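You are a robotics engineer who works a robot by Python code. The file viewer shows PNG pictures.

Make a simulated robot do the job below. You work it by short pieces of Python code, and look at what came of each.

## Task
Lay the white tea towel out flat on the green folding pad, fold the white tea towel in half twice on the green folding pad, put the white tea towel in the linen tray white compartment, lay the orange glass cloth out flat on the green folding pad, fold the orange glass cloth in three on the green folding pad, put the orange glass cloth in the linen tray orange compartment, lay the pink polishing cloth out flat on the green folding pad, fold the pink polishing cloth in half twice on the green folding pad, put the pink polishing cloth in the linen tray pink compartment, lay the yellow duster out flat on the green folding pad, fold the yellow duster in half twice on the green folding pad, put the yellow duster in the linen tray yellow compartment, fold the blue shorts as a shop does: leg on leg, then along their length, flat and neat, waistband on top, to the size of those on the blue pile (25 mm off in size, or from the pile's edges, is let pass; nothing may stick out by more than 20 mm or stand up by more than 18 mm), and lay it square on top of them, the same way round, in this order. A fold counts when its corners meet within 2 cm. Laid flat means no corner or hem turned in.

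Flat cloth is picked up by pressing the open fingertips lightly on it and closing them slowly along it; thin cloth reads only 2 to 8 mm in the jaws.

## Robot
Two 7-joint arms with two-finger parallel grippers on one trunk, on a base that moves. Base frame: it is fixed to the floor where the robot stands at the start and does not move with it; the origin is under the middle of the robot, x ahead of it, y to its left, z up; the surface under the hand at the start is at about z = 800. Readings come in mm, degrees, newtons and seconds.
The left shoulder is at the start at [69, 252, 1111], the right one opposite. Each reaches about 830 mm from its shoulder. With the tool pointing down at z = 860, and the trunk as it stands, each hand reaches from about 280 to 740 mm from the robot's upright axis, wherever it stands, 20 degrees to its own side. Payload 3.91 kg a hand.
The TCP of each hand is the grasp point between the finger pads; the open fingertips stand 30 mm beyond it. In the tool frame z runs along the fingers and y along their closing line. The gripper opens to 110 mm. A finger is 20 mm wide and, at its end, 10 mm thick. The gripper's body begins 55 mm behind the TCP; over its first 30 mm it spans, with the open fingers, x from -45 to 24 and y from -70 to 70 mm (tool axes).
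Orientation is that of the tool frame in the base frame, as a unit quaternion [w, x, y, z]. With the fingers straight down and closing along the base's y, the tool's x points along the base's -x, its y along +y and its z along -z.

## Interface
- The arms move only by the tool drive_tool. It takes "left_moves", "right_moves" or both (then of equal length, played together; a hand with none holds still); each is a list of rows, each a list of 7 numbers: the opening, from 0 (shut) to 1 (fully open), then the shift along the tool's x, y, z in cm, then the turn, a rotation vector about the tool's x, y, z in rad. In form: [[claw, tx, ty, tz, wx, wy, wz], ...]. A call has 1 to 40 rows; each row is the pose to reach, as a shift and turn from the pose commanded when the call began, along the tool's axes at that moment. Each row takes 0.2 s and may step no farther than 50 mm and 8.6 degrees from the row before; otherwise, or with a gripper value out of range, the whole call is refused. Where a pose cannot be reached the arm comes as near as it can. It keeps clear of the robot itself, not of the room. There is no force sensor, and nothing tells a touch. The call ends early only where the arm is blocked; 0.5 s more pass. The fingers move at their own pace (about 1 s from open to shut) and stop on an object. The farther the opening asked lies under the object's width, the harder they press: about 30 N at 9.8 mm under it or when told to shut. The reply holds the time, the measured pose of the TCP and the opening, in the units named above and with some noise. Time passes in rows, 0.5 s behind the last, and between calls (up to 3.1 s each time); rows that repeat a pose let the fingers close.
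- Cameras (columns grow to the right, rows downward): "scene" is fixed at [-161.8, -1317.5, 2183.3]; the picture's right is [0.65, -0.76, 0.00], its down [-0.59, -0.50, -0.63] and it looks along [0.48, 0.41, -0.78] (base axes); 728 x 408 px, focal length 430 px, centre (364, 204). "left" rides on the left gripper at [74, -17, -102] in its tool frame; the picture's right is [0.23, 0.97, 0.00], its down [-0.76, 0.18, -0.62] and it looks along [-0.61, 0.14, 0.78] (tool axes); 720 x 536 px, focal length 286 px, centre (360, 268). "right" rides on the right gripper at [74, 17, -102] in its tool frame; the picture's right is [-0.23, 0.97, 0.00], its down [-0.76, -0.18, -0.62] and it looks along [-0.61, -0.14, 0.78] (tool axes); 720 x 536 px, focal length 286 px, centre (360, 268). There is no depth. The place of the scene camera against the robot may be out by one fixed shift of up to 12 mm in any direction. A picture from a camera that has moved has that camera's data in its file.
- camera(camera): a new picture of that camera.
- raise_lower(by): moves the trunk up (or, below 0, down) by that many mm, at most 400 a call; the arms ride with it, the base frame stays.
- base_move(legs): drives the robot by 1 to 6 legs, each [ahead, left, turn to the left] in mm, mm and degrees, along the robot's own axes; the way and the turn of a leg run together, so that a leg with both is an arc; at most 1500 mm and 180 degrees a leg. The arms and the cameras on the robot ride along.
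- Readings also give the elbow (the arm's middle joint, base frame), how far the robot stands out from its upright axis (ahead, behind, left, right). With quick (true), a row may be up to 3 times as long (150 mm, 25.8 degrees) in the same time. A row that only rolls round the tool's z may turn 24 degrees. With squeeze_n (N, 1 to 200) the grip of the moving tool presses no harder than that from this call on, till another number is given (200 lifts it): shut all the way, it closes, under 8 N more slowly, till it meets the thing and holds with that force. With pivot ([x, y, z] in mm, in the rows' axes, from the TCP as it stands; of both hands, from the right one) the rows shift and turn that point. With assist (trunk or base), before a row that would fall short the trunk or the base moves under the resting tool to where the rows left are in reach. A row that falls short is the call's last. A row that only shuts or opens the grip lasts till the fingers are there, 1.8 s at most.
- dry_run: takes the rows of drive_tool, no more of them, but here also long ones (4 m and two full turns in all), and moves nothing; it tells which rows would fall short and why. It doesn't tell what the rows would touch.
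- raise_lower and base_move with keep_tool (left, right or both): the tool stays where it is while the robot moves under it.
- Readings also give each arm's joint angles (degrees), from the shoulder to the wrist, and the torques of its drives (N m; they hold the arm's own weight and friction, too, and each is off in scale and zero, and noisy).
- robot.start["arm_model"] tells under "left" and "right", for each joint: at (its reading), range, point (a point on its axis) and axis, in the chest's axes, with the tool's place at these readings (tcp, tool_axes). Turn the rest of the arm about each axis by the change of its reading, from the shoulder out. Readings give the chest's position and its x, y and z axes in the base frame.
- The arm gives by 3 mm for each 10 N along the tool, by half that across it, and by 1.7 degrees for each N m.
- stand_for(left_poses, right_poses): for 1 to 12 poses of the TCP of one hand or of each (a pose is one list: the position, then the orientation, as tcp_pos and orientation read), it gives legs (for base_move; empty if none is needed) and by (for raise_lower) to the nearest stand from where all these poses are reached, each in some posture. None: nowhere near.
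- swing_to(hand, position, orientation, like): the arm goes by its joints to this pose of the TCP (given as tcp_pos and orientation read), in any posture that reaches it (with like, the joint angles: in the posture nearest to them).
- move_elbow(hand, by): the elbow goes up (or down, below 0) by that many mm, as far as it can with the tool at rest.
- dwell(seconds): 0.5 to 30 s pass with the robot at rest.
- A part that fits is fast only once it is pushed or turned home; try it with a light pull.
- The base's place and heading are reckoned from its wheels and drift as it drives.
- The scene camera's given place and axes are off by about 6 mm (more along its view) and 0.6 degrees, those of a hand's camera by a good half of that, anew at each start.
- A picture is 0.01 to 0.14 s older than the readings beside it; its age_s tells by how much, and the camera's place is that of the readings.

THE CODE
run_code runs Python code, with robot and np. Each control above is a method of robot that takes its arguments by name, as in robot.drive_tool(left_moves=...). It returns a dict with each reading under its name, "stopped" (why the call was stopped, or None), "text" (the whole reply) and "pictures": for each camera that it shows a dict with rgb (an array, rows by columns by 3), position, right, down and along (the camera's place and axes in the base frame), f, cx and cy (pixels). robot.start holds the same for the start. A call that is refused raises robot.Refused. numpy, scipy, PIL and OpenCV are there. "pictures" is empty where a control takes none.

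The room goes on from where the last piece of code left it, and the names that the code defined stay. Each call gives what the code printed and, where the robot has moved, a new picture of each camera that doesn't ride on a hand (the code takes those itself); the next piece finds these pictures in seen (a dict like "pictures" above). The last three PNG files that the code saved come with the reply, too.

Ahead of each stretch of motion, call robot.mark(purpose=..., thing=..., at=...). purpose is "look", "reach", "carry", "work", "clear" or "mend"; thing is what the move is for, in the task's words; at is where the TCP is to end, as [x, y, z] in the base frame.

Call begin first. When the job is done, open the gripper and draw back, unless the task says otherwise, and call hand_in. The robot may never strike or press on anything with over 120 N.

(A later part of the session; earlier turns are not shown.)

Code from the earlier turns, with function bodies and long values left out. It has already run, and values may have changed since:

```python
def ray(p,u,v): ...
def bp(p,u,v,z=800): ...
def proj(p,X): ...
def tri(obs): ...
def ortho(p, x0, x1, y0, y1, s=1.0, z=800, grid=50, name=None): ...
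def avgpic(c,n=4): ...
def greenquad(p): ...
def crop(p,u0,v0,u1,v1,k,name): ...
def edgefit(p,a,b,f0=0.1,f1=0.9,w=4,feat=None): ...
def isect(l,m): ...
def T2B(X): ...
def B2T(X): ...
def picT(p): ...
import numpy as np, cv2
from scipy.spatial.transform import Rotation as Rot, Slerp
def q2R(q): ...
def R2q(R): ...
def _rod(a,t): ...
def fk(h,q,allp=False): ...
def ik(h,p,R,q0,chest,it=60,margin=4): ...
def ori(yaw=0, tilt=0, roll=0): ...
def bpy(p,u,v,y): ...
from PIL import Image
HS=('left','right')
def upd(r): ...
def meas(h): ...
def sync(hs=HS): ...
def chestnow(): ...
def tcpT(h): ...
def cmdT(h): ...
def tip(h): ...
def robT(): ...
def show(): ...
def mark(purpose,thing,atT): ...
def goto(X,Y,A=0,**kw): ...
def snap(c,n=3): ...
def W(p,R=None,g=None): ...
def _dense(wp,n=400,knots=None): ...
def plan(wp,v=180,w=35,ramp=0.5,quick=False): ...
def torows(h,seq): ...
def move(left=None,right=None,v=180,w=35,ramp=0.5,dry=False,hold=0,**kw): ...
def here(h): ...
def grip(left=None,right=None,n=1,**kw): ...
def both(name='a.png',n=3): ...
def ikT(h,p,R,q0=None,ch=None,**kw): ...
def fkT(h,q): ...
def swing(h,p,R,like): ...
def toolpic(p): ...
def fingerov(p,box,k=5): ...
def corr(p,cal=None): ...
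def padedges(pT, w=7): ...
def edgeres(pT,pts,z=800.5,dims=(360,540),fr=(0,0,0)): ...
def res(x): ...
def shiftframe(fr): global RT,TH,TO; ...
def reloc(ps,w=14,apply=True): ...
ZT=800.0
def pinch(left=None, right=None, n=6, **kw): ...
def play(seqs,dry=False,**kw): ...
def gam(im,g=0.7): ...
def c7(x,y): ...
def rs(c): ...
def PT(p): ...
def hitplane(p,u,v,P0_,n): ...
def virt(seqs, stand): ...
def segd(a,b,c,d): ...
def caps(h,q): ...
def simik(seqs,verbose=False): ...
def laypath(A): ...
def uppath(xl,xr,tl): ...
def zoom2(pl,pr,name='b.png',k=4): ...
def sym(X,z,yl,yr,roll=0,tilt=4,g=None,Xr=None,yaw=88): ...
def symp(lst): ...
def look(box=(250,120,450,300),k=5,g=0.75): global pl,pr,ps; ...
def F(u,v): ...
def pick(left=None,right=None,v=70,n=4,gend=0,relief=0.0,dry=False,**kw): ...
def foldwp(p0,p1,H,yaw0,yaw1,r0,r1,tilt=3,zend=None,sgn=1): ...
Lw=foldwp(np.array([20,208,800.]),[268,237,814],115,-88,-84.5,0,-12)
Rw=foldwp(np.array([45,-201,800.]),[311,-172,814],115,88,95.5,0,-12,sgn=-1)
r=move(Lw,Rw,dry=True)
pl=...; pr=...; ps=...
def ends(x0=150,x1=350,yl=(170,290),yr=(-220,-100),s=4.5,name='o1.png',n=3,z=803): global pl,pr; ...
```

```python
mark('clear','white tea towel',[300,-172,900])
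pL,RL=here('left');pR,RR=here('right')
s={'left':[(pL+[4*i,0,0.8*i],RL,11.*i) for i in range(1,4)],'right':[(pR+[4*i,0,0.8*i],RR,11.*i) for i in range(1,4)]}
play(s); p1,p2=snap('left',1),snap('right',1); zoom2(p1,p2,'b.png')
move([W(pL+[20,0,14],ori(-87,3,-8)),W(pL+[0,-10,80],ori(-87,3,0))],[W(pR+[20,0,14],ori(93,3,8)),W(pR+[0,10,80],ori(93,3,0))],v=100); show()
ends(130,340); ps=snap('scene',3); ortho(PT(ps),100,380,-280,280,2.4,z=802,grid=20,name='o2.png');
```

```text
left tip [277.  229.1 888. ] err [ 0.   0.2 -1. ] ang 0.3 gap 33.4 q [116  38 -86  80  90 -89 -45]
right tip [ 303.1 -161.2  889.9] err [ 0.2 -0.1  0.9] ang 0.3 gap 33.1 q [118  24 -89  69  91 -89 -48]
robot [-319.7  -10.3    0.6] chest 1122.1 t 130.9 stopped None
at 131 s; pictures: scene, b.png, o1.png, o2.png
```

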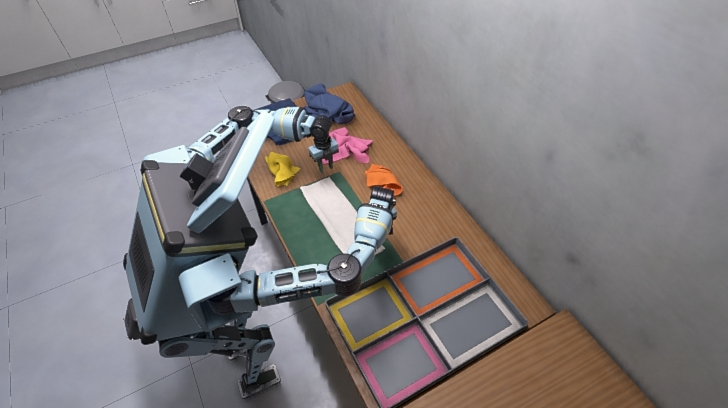

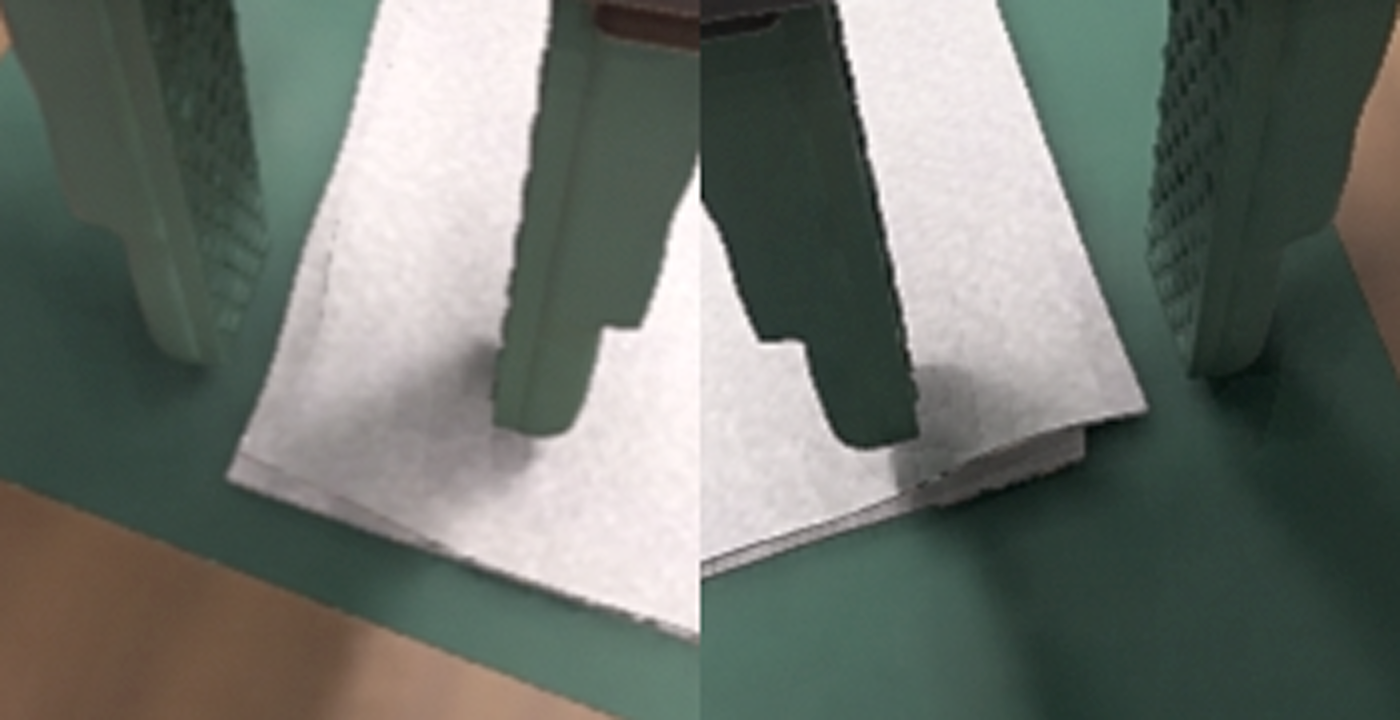

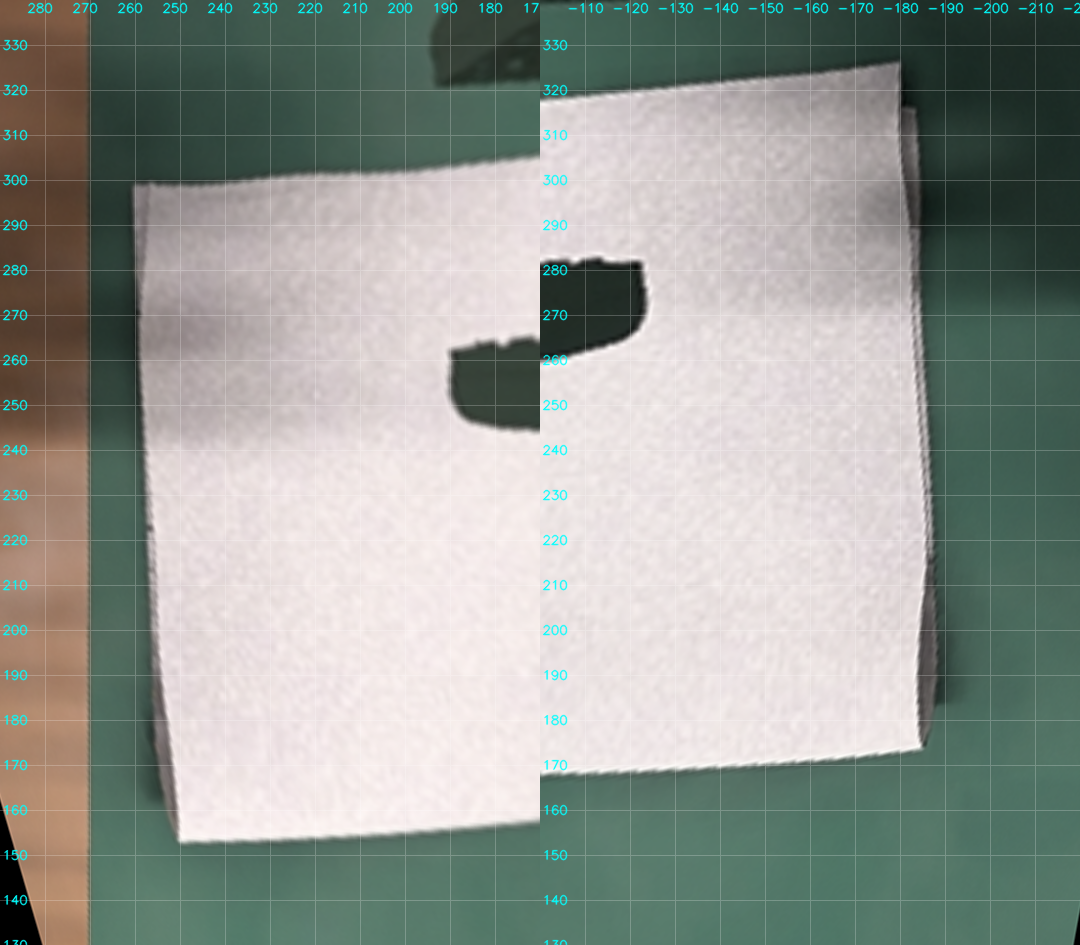

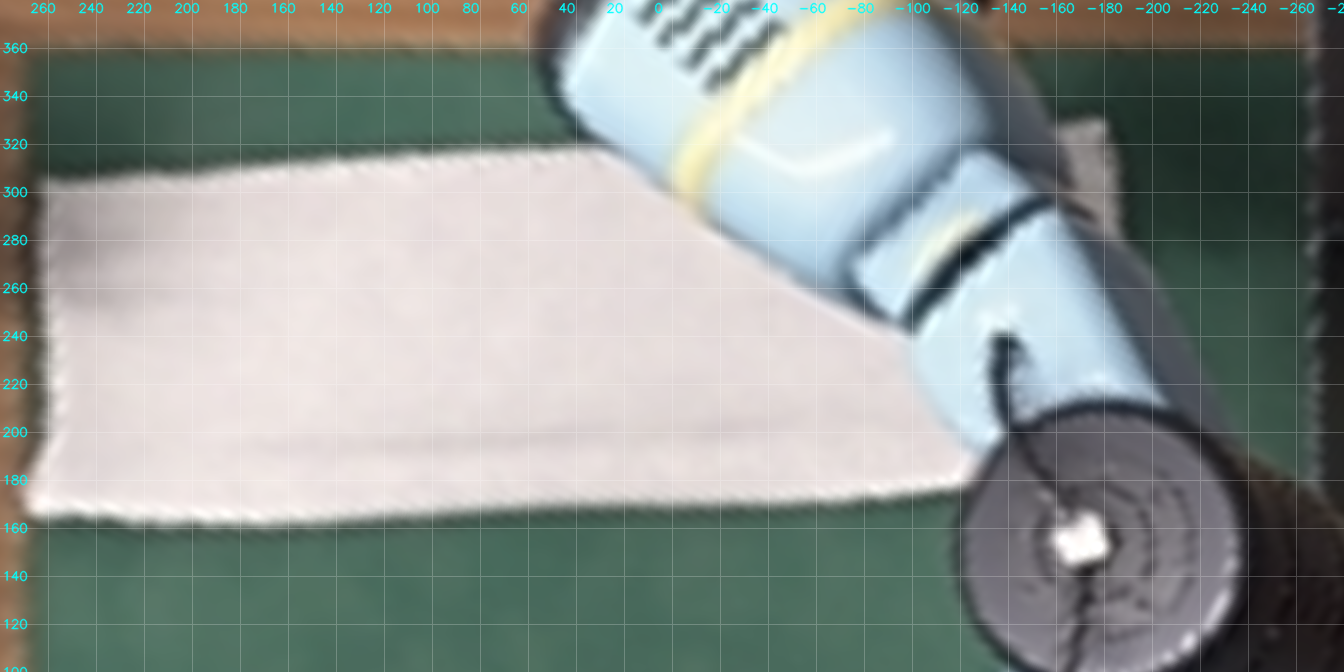

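```python
def fold2seq(xl,xr,y0,y1,H=190,dx=15,a=2):
    L_=[];R_=[]
    for t,hh in((0,0),(.12,.3),(.25,.62),(.4,.92),(.5,1),(.6,.92),(.75,.62),(.9,.25),(1,0)):
        y=y0+(y1-y0)*t; z=802+H*hh
        L_.append((np.array([xl+dx*t,y,z]),ori(a,8,0),0)); R_.append((np.array([xr+dx*t,y,z]),ori(180+a,5,0),0))
    return {'left':L_,'right':R_}
def approach_seq(seq,n=6):
    out={}
    for h,s in seq.items():
        p0,R0=here(h); sl=Slerp([0,1],Rot.from_matrix(np.array([R0,s[0][1]])))
        out[h]=[(p0+(s[0][0]+[0,0,60]-p0)*t,sl(t).as_matrix(),0) for t in np.linspace(0,1,n+1)[1:]]+s
    return out
for stand in[(-230,20,0),(-230,-20,15),(-220,-60,25),(-250,-60,25),(-220,-110,35),(-200,-30,20)]:
    s=virt(fold2seq(180,288,245,-170),stand)
    print(stand,simik(s)); play(approach_seq(s),dry=True)
```

```text
(-230, 20, 0) (np.float64(151.6755236125187), np.float64(20.625052681820222))
DRY 15 left hand would fall short: row 15 (row 15: the arm would meet the robot's body; short by 18.0 mm and 0.0 degrees; no clear posture reaches the last pose from here; it does with the base -71.0 mm ahead and -71.0 to the left; it does with the tool turned by [-14.0, 5.0, -2.0] degrees about the base axes; with assist the robot looks for a place from which the rows are in reach)
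right hand would fall short: row 5, 6, 7, 8, 9 (row 5: the arm would meet the robot's body; short by 45.0 mm and 9.0 degrees; another posture of the arm reaches the last pose; with assist the robot looks for a place from which the rows are in reach)
(-230, -20, 15) (np.float64(106.63269326126965), np.float64(28.011182739606966))
DRY 15 left hand would fall short: row 14, 15 (row 14: the arm would meet the robot's body; short by 48.0 mm and 0.0 degrees; no clear posture reaches the last pose from here; it does with the base -71.0 mm ahead and -71.0 to the left; it does with the tool turned by [-25.0, 16.0, -4.0] degrees about the base axes; with assist the robot looks for a place from which the rows are in reach)
right hand would fall short: row 6, 7 (row 6: the arm would meet the robot's body; short by 27.0 mm and 7.0 degrees; another posture of the arm reaches the last pose; with assist the robot looks for a place from which the rows are in reach)
(-220, -60, 25) (np.float64(139.26707342335965), np.float64(24.25802354742521))
DRY 15 left hand would fall short: row 14, 15 (row 14: the arm would meet the robot's body; short by 91.0 mm and 0.0 degrees; no clear posture reaches the last pose from here; it does with the base 0.0 mm ahead and -100.0 to the left; it does with the tool turned by [-22.0, 20.0, -4.0] degrees about the base axes; with assist the robot looks for a place from which the rows are in reach)
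(-250, -60, 25) (np.float64(190.97965719899105), np.float64(18.32079386711186))
DRY 15 left hand would fall short: row 13, 14, 15 (row 13: the arm would meet the robot's body; short by 15.0 mm and 0.0 degrees; no clear posture reaches the last pose from here; it does with the base 0.0 mm ahead and -100.0 to the left; with assist the robot looks for a place from which the rows are in reach)
right hand would fall short: row 7 (row 7: the arm would meet the robot's body; short by 57.0 mm and 1.0 degrees; another posture of the arm reaches the last pose; with assist the robot looks for a place from which the rows are in reach)
(-220, -110, 35) (np.float64(183.11764524263762), np.float64(35.106855357610954))
DRY 15 left hand would fall short: row 13, 14, 15 (row 13: the arm would meet the robot's body; short by 26.0 mm and 0.0 degrees; no clear posture reaches the last pose from here; it does with the base 0.0 mm ahead and -100.0 to the left; it does with the tool turned by [-30.0, 4.0, -3.0] degrees about the base axes; with assist the robot looks for a place from which the rows are in reach)
(-200, -30, 20) (np.float64(150.95037171588325), np.float64(11.189850749512246))
DRY 15 left hand would fall short: row 14, 15 (row 14: the arm would meet the robot's body; short by 79.0 mm and 0.0 degrees; no clear posture reaches the last pose from here; it does with the base -71.0 mm ahead and -71.0 to the left; it does with the tool turned by [-23.0, 18.0, -4.0] degrees about the base axes; with assist the robot looks for a place from which the rows are in reach)
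at 131 s; pictures: scene
```

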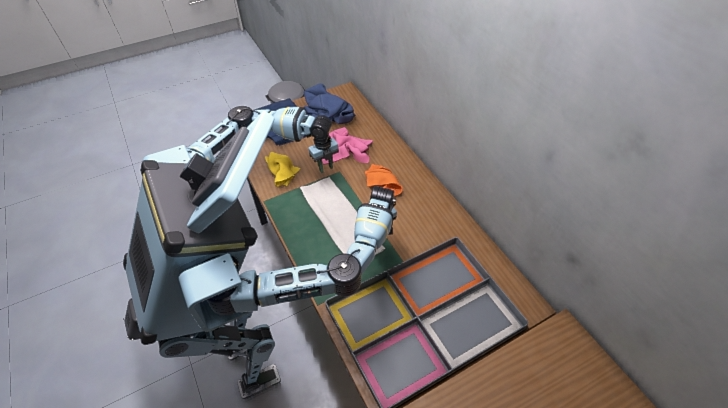

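```python
def pair(xl,xr,y,z,a=2,tl=8,tr=5,rl=0,rr=0,g=None):
    return W([xl,y,z],ori(a,tl,rl),g),W([xr,y,z],ori(180+a,tr,-rr),g)
def toseq(lst): return {'left':[(a[0],a[1],0) for a,b in lst],'right':[(b[0],b[1],0) for a,b in lst]}
for bx,b1,b2 in[(-250,165,-45),(-250,185,-60),(-270,185,-60),(-230,185,-60)]:
    s1=virt(toseq([pair(180,288,245,802),pair(182,290,190,860),pair(185,293,135,920)]),(bx,b1,0))
    s2=virt(toseq([pair(185,293,135-(b1-b2),920),pair(190,298,-130,860),pair(195,303,-170,808)]),(bx,b2,0))
    s={h:s1[h]+s2[h] for h in HS}
    print(bx,b1,b2,simik(s)); play(approach_seq(s),dry=True)
```

```text
-250 165 -45 (np.float64(0.13148543498710014), np.float64(23.329604875134336))
DRY 12 every row is in reach
-250 185 -60 (np.float64(0.11978184911513375), np.float64(25.164892189157698))
DRY 12 every row is in reach
-270 185 -60 (np.float64(0.13318889794335967), np.float64(17.400109211673552))
DRY 12 every row is in reach
-230 185 -60 (np.float64(0.10904593073453064), np.float64(30.487226350130044))
DRY 12 every row is in reach
at 131 s; pictures: scene
```

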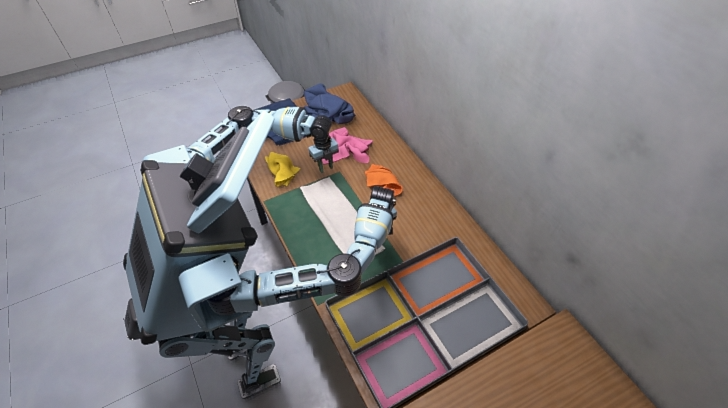

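```python
mark('reach','white tea towel',[288,250,885])
goto(-230,175,0)
Lw=[W([260,340,900],ori(-45,8),34),W([178,250,855],ori(2,10,2),34)]
Rw=[W([345,130,900],ori(140,5),34),W([288,252,855],ori(181,5,-2),34)]
r=move(Lw,Rw,dry=True); print(simik(plan({'left':Lw,'right':Rw})))
if 'every row' in r['text']:
    move(Lw,Rw,v=200,w=40); show()
    pl,pr=both(n=4); reloc([pl,pr],w=8)
    Image.fromarray(np.hstack([ortho(PT(pl),130,330,170,300,4.5,z=803,grid=10),ortho(PT(pr),130,330,170,300,4.5,z=803,grid=10)])).save('o1.png')
```

```text
DRY 17 every row is in reach
(np.float64(0.2948585156075384), np.float64(40.95980308744723))
left tip [177.1 250.9 854. ] err [-0.8  0.9 -1. ] ang 0.3 gap 33.4 q [111  27 -90 124  73 -94  99]
right tip [287.9 253.2 854.9] err [-0.1  1.2 -0.1] ang 0.1 gap 33.1 q [ 114   -3  -89   66   90  -89 -112]
robot [-2.280e+02  1.749e+02 -2.000e-01] chest 1121.3 t 136.6 stopped None
reloc [0.38 0.95 0.2 ] [[12, 8, 0, 0], [7, 2, 0, 3]] res 0.45
at 137 s; pictures: scene, a.png, o1.png
```

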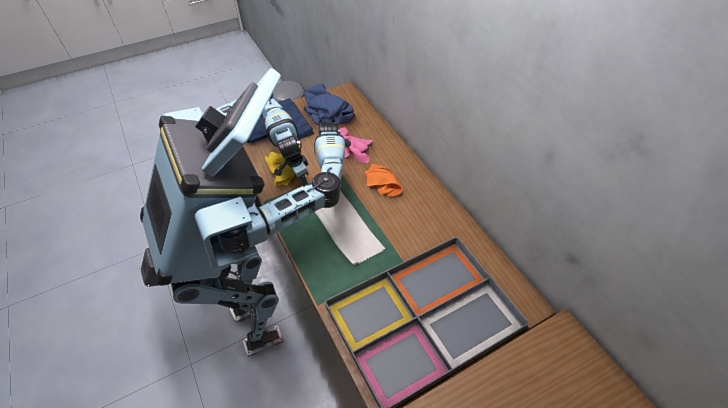

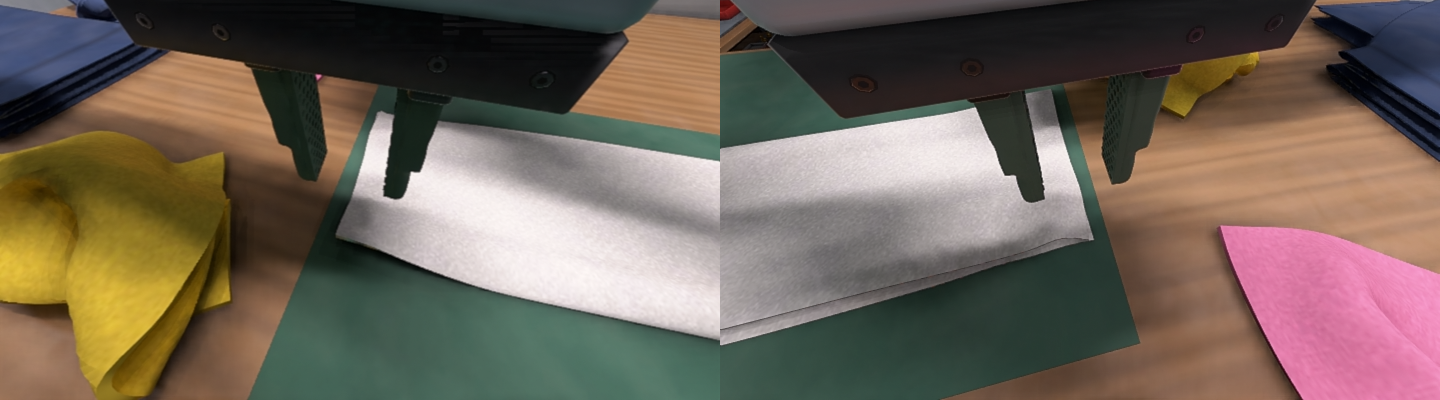

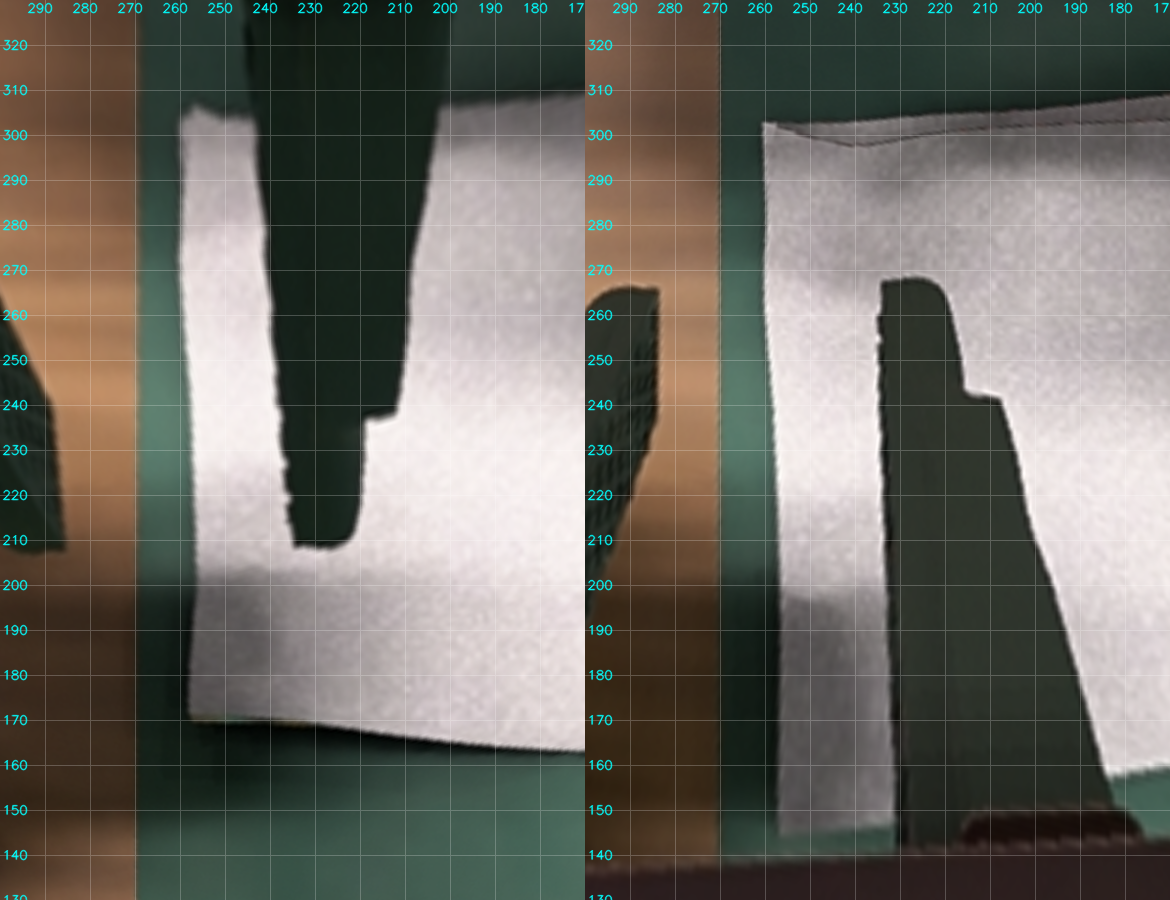

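```python
mark('reach','white tea towel',[288,253,830])
pick([W([179,249,820],ori(0,6,-3),34),W([179,249,800.5])],[W([287,253,820],ori(180,4,3),34),W([287,253,800.2])]); show()
p1,p2=snap('left',1),snap('right',1); zoom2(p1,p2,'a.png')
mark('work','white tea towel',[288,240,865])
move([W([179,238,835],ori(0,7,0))],[W([287,242,835],ori(180,4,0))],v=80); show()
p1,p2=snap('left',1),snap('right',1); zoom2(p1,p2,'b.png')
```

```text
left tip [179.1 249.4 806.5] err [-0.2  0.7  5.9] ang 0.8 gap 8.5 q [104  31 -92 121  68 -85  91]
right tip [286.2 255.6 805.2] err [-1.1  2.5  5. ] ang 0.7 gap 7.2 q [ 111   -8  -95   60   87  -87 -112]
robot [-227.8  174.8   -0.4] chest 1122.4 t 140.0 stopped None
left tip [179.5 239.4 832.4] err [ 0.4  1.7 -2.6] ang 0.5 gap 2.4 q [109  27 -91 121  73 -90  94]
right tip [285.9 242.4 834.6] err [-1.2  0.3 -0.4] ang 0.2 gap 2.8 q [ 113   -2  -91   67   88  -88 -110]
robot [-227.8  174.8   -0.4] chest 1120.9 t 141.2 stopped None
at 141 s; pictures: scene, a.png, b.png
```

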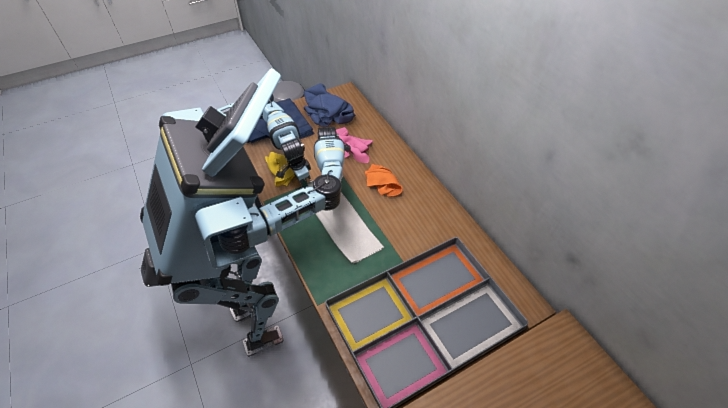

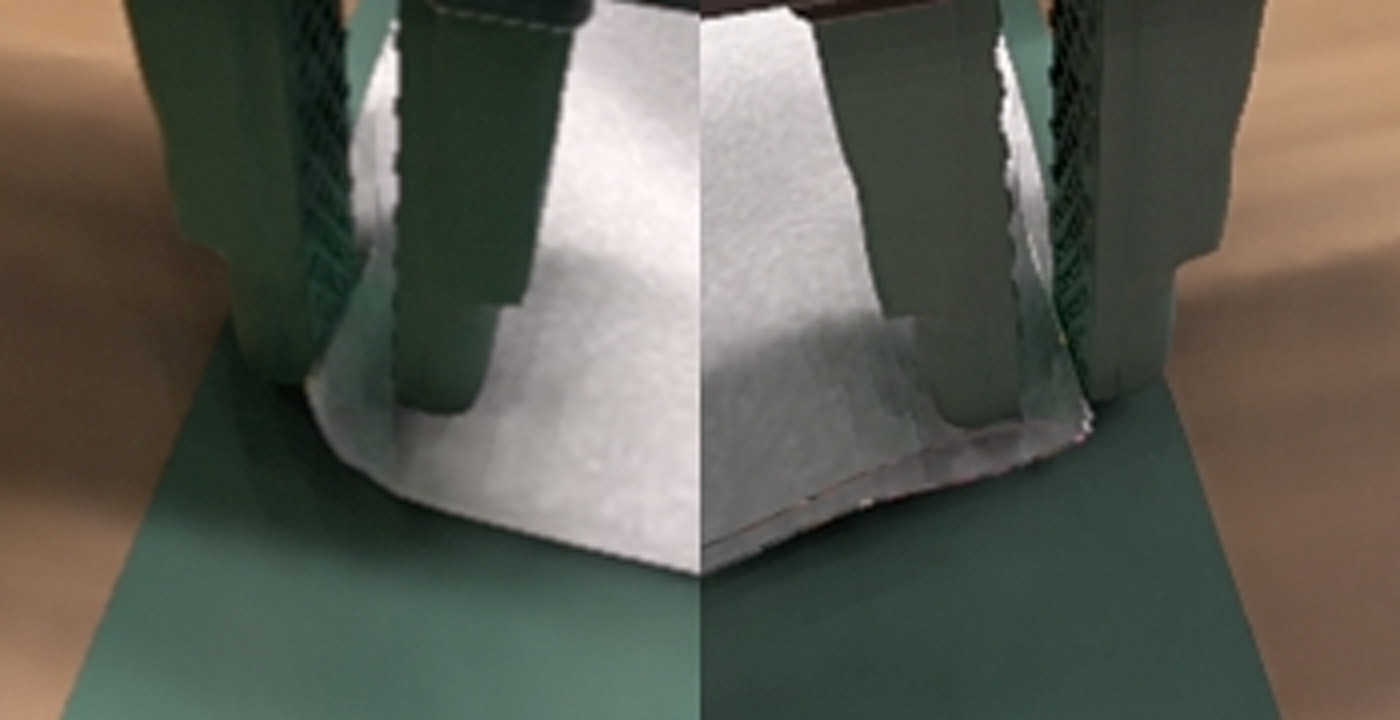

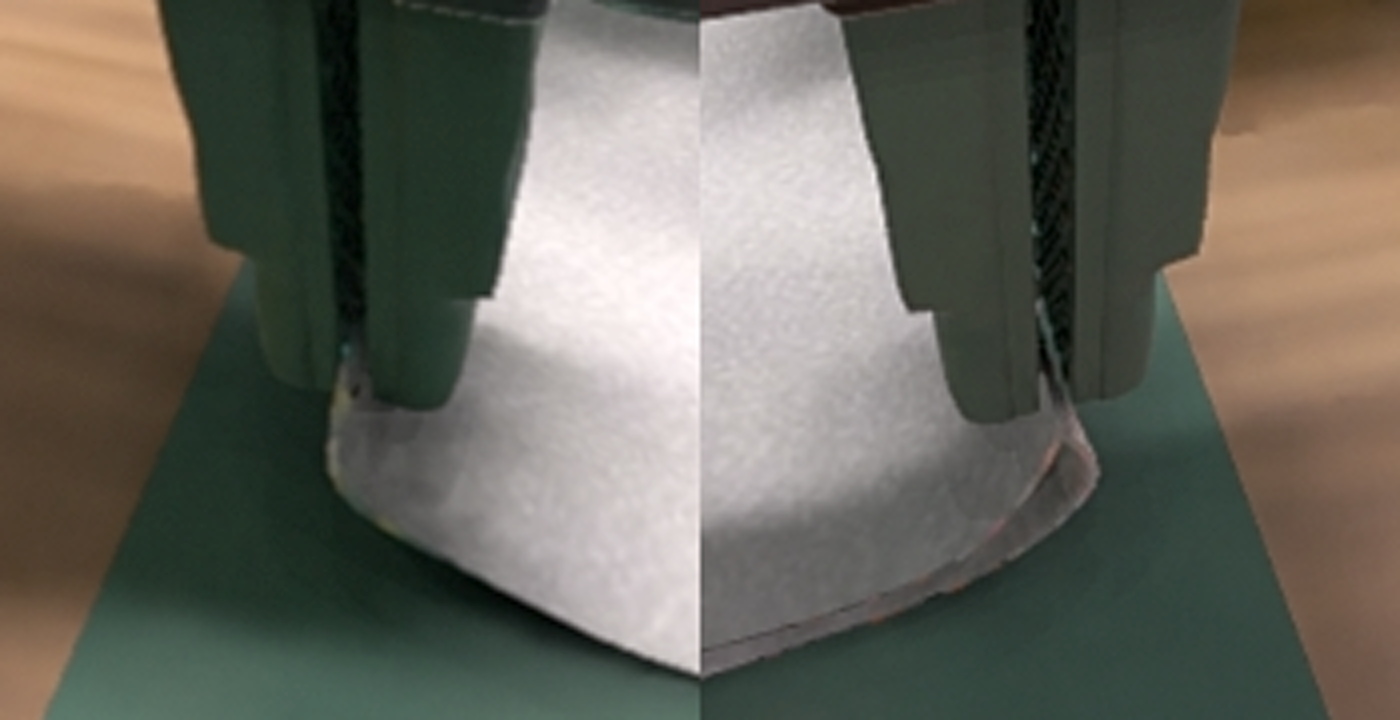

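```python
ps=snap('scene',3); a=ortho(PT(ps),120,380,-260,-60,3,z=802,grid=20)
mark('work','white tea towel',[298,-80,945])
Lw,Rw=symp([pair(182,290,190,880,tl=8,tr=4),pair(186,294,140,920,tl=8,tr=4)])
move(Lw,Rw,v=130); x,y,_=robT(); goto(x,y-215,0); show()
pl,pr=both(n=3); reloc([pl,pr],w=8)
Image.fromarray(np.hstack([a,ortho(PT(pl),120,380,-240,-90,3,z=802,grid=20),ortho(PT(pr),120,380,-240,-90,3,z=802,grid=20)])).save('o1.png')
```

```text
left tip [184.3 -81.4 919.6] err [0. 0. 0.] ang 0.0 gap 2.4 q [116   9 -83 107  81 -98 100]
right tip [291.6 -81.1 919.1] err [0. 0. 0.] ang 0.0 gap 2.8 q [ 119   14  -86   83   93  -96 -113]
robot [-231.6  -48.2   -0.4] chest 1123.4 t 146.1 stopped None
reloc [-3.73 -2.05 -0.43] [[14, 20, 12, 0], [22, 19, 18, 0]] res 0.66
at 146 s; pictures: scene, a.png, o1.png
```

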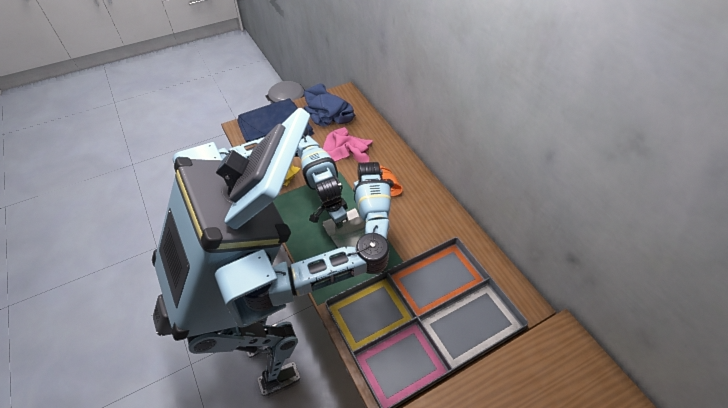

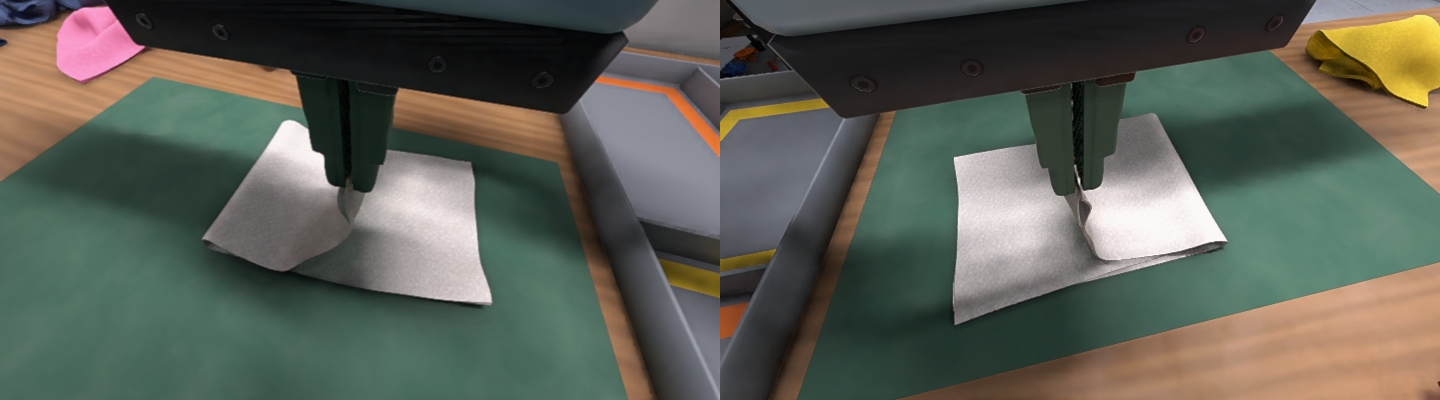

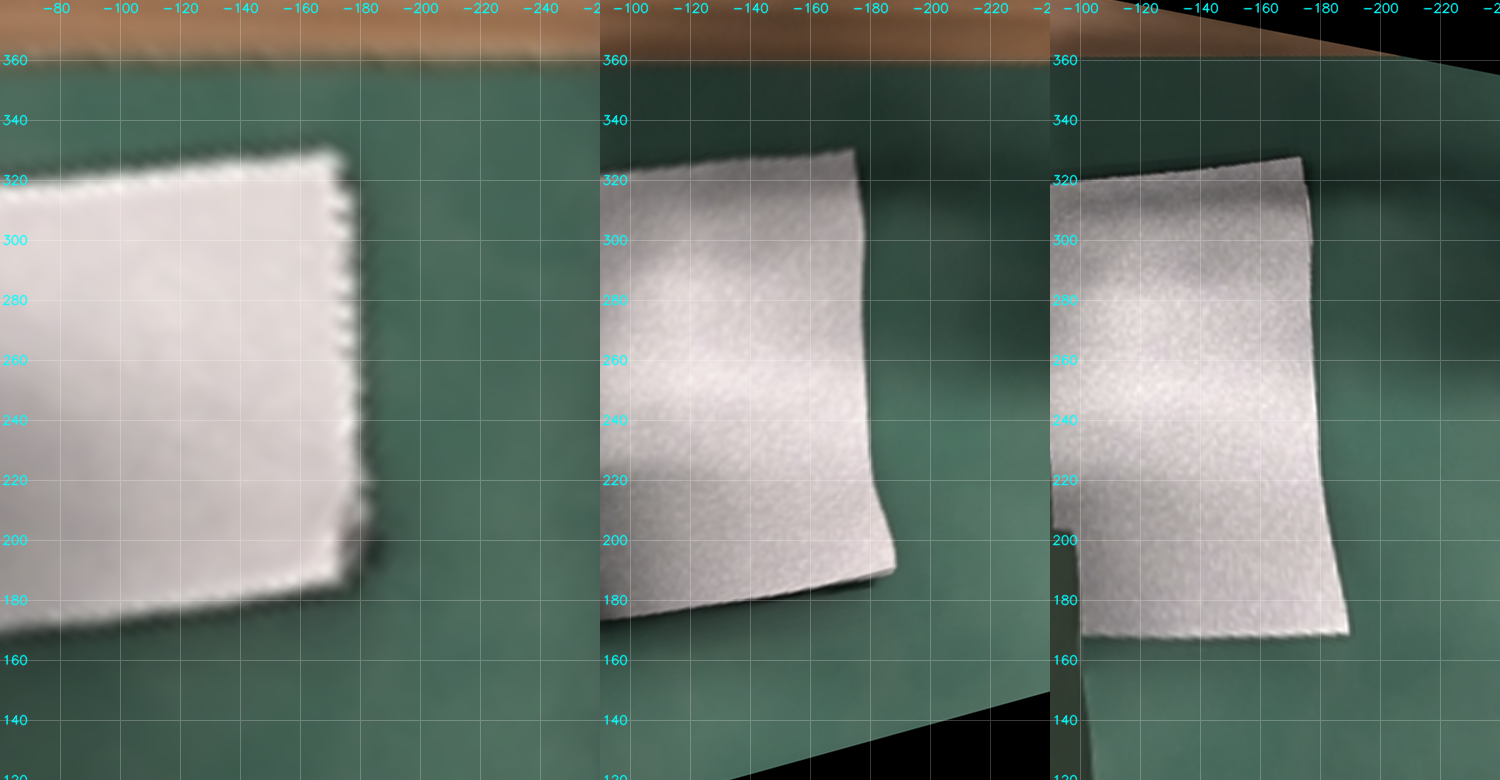

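```python
Lw=[W([196,-135,875],ori(3,8,0)),W([199,-171,821],ori(3,8,4))]
Rw=[W([304,-131,873],ori(183,4,0)),W([307,-166,816],ori(183,4,-8))]
r=move(Lw,Rw,dry=True); print(simik(plan({'left':Lw,'right':Rw})))
if 'every row' in r['text']:
    mark('work','white tea towel',[307,-170,846])
    move(Lw,Rw,v=90); show()
    pl,pr=both(n=3)
    Image.fromarray(np.hstack([ortho(PT(pl),150,350,-220,-70,4.5,z=806,grid=10),ortho(PT(pr),150,350,-220,-70,4.5,z=806,grid=10)])).save('o1.png')
```

```text
DRY 7 every row is in reach
(np.float64(0.0826902018909901), np.float64(27.976552224051147))
left tip [ 200.2 -171.   821.5] err [ 1.4 -0.   0.6] ang 0.4 gap 2.4 q [108 -10 -92  83  72 -93  96]
right tip [ 308.3 -165.9  817.8] err [1.3 0.1 1.8] ang 0.1 gap 2.9 q [ 108   31  -88   88   88  -82 -125]
robot [-2.274e+02 -4.800e+01  1.000e-01] chest 1123.8 t 148.6 stopped None
at 149 s; pictures: scene, a.png, o1.png
```

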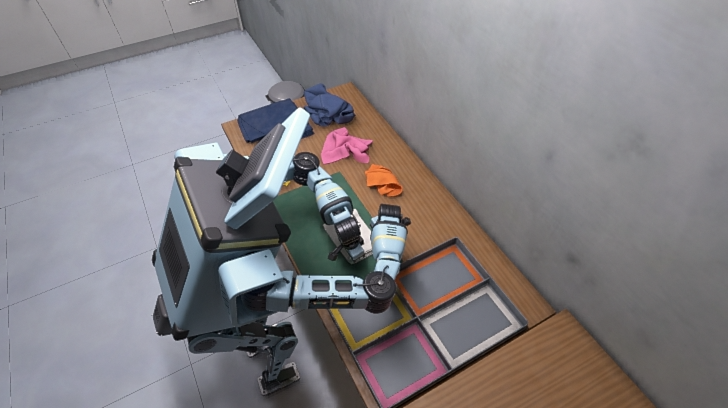

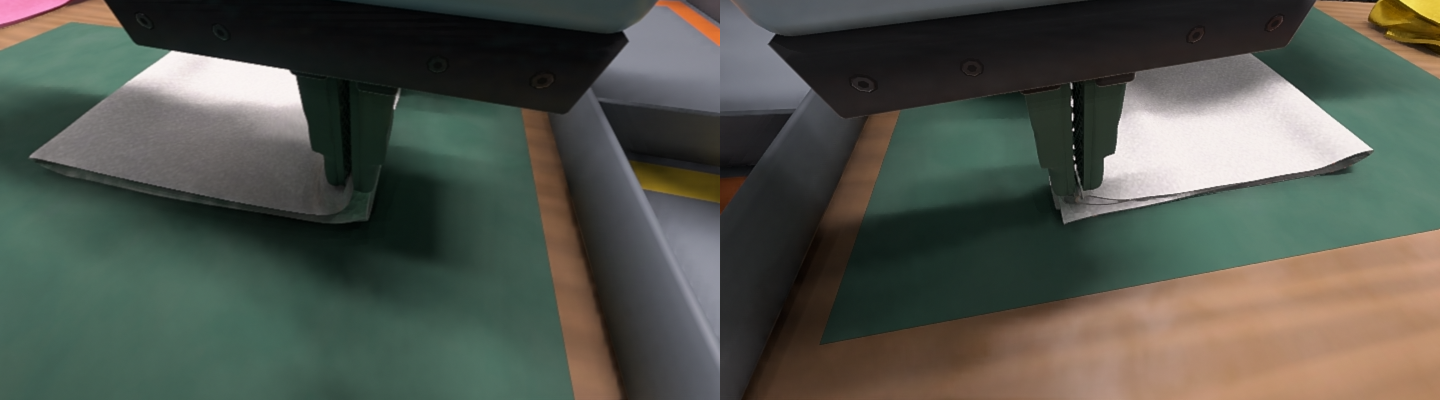

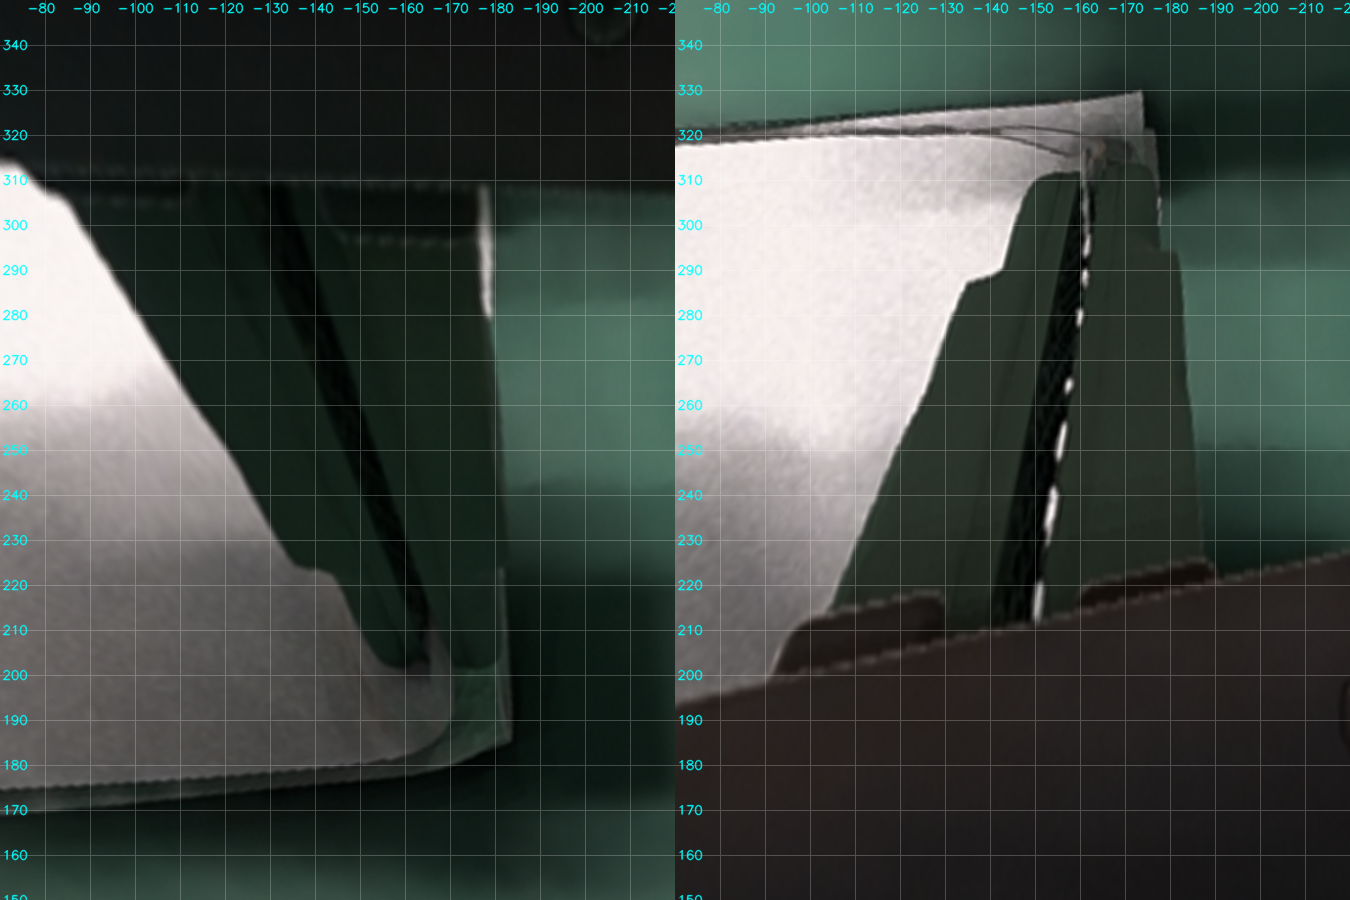

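```python
def release(left=None,right=None,g=33,n=3,dz=2.0,**kw):
    s={}
    for h,d in(('left',left),('right',right)):
        if d is None: continue
        p,R=here(h); d=np.array([d[0],d[1],0.]); s[h]=[(p+(d+[0,0,dz])*i/n,R,g*i/n) for i in range(1,n+1)]
    return play(s,**kw)
mark('clear','white tea towel',[270,-110,950])
release((0,-9),(0,-9))
pL,RL=here('left');pR,RR=here('right')
Lw=[W(pL+[0,-4,30]),W([150,-60,930],ori(0,5,-5)),W([120,190,990],ori(-10,0,-5),60)]
Rw=[W(pR+[0,-4,30]),W([305,-150,890],ori(183,4,0)),W([300,-90,930],ori(183,0,0),44)]
r=move(Lw,Rw,dry=True); print(simik(plan({'left':Lw,'right':Rw})))
move(Lw,Rw,v=200); show()
pl,pr=both(n=3)
Image.fromarray(np.hstack([ortho(PT(pl),130,370,-210,80,2.5,z=806,grid=20),ortho(PT(pr),130,370,-210,80,2.5,z=806,grid=20)])).save('o1.png')
```

```text
DRY 16 every row is in reach
(np.float64(0.24691364511065148), np.float64(26.74684114410904))
left tip [121.1 188.9 990. ] err [ 0.9 -1.2  0. ] ang 0.5 gap 59.7 q [ 111   60  -62  136  106 -103   67]
right tip [301.1 -89.9 930.9] err [1.3 0.1 0.9] ang 0.4 gap 43.1 q [ 119   17  -86   87   91  -95 -113]
robot [-2.274e+02 -4.800e+01  1.000e-01] chest 1125.2 t 153.2 stopped None
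at 153 s; pictures: scene, a.png, o1.png
```

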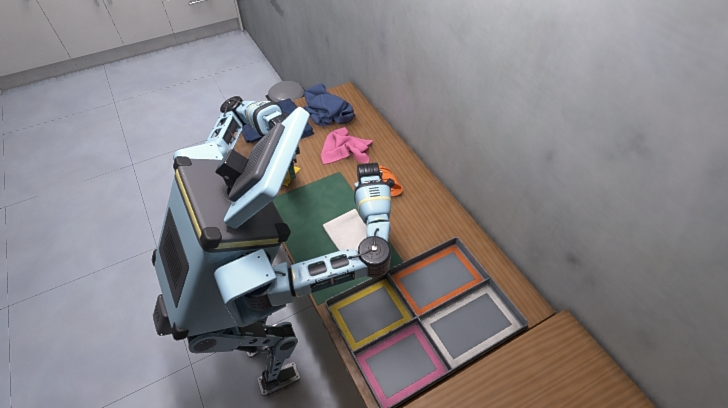

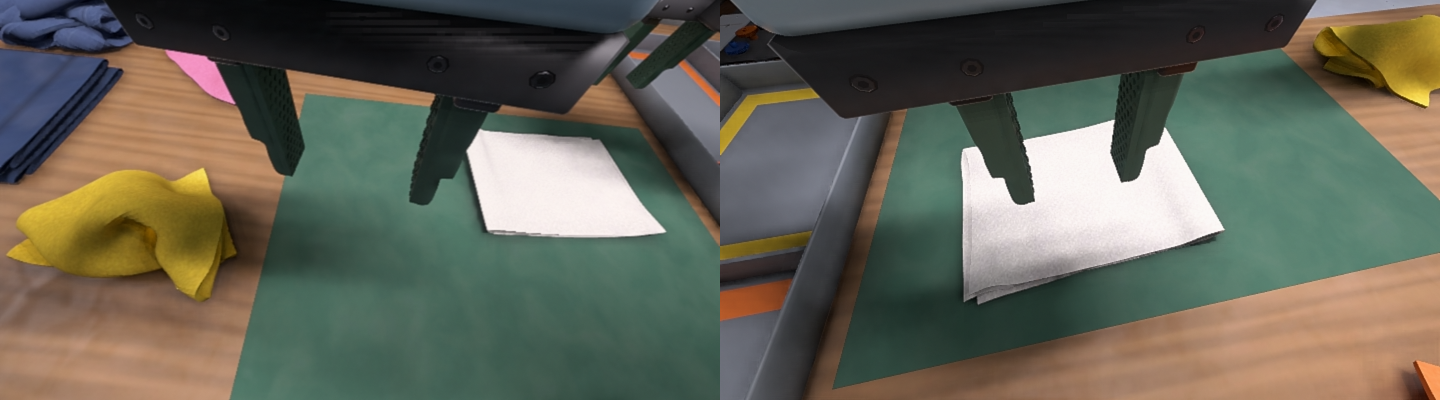

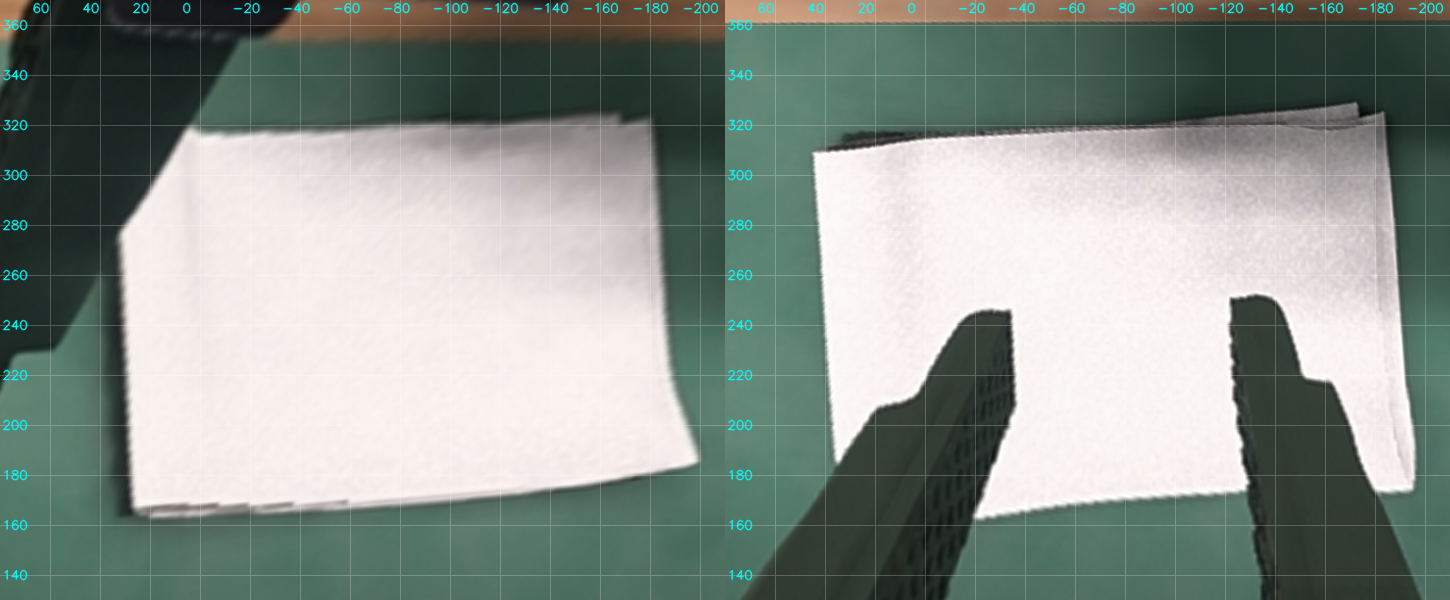

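```python
mark('reach','white tea towel',[243,26,832])
Rw=[W([255,15,860],ori(183.5,2,3),44),W([243,25,822],ori(183.5,0,4),44),W([243,25,801.5])]
r=pick(right=Rw,dry=True)
pick(right=Rw,v=110,n=5,relief=2.5); show()
p1=snap('right',1)
mark('carry','white tea towel',[243,15,870])
move(right=[W([243,12,842],ori(183.5,0,0))],v=80); show()
p2=snap('right',1)
def zoomh(ps_,name='b.png',k=4):
    ims=[(p['rgb'][100:310,285:460] if p['cam']=='left' else p['rgb'][100:310,275:450])[::-1,::-1] for p in ps_]
    Image.fromarray(gam(cv2.resize(np.hstack(ims),None,fx=k,fy=k,interpolation=cv2.INTER_CUBIC),0.8)).save(name)
zoomh([p1,p2]); pl=snap('left',2); Image.fromarray(np.hstack([pl['rgb'][::-1,::-1],p2['rgb'][::-1,::-1]])).save('a.png')
```

```text
DRY 22 every row is in reach
left tip [120.9 189.  990.1] err [ 0.8 -1.1  0.1] ang 0.4 gap 59.7 q [ 112   60  -61  136  106 -104   67]
right tip [244.9  26.  805.4] err [1.9 1.1 1.4] ang 0.2 gap 4.5 q [ 111   -2  -96   79   82  -87 -102]
robot [-2.274e+02 -4.800e+01  1.000e-01] chest 1123.3 t 158.2 stopped None
left tip [121.  189.1 990.1] err [ 0.9 -1.1  0.1] ang 0.3 gap 59.7 q [ 112   60  -61  136  106 -104   67]
right tip [243.3  13.1 843.1] err [0.3 1.3 1.1] ang 0.3 gap 4.4 q [ 113    3  -92   85   84  -88 -101]
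robot [-2.274e+02 -4.800e+01  1.000e-01] chest 1123.3 t 159.9 stopped None
at 160 s; pictures: scene, b.png, a.png
```

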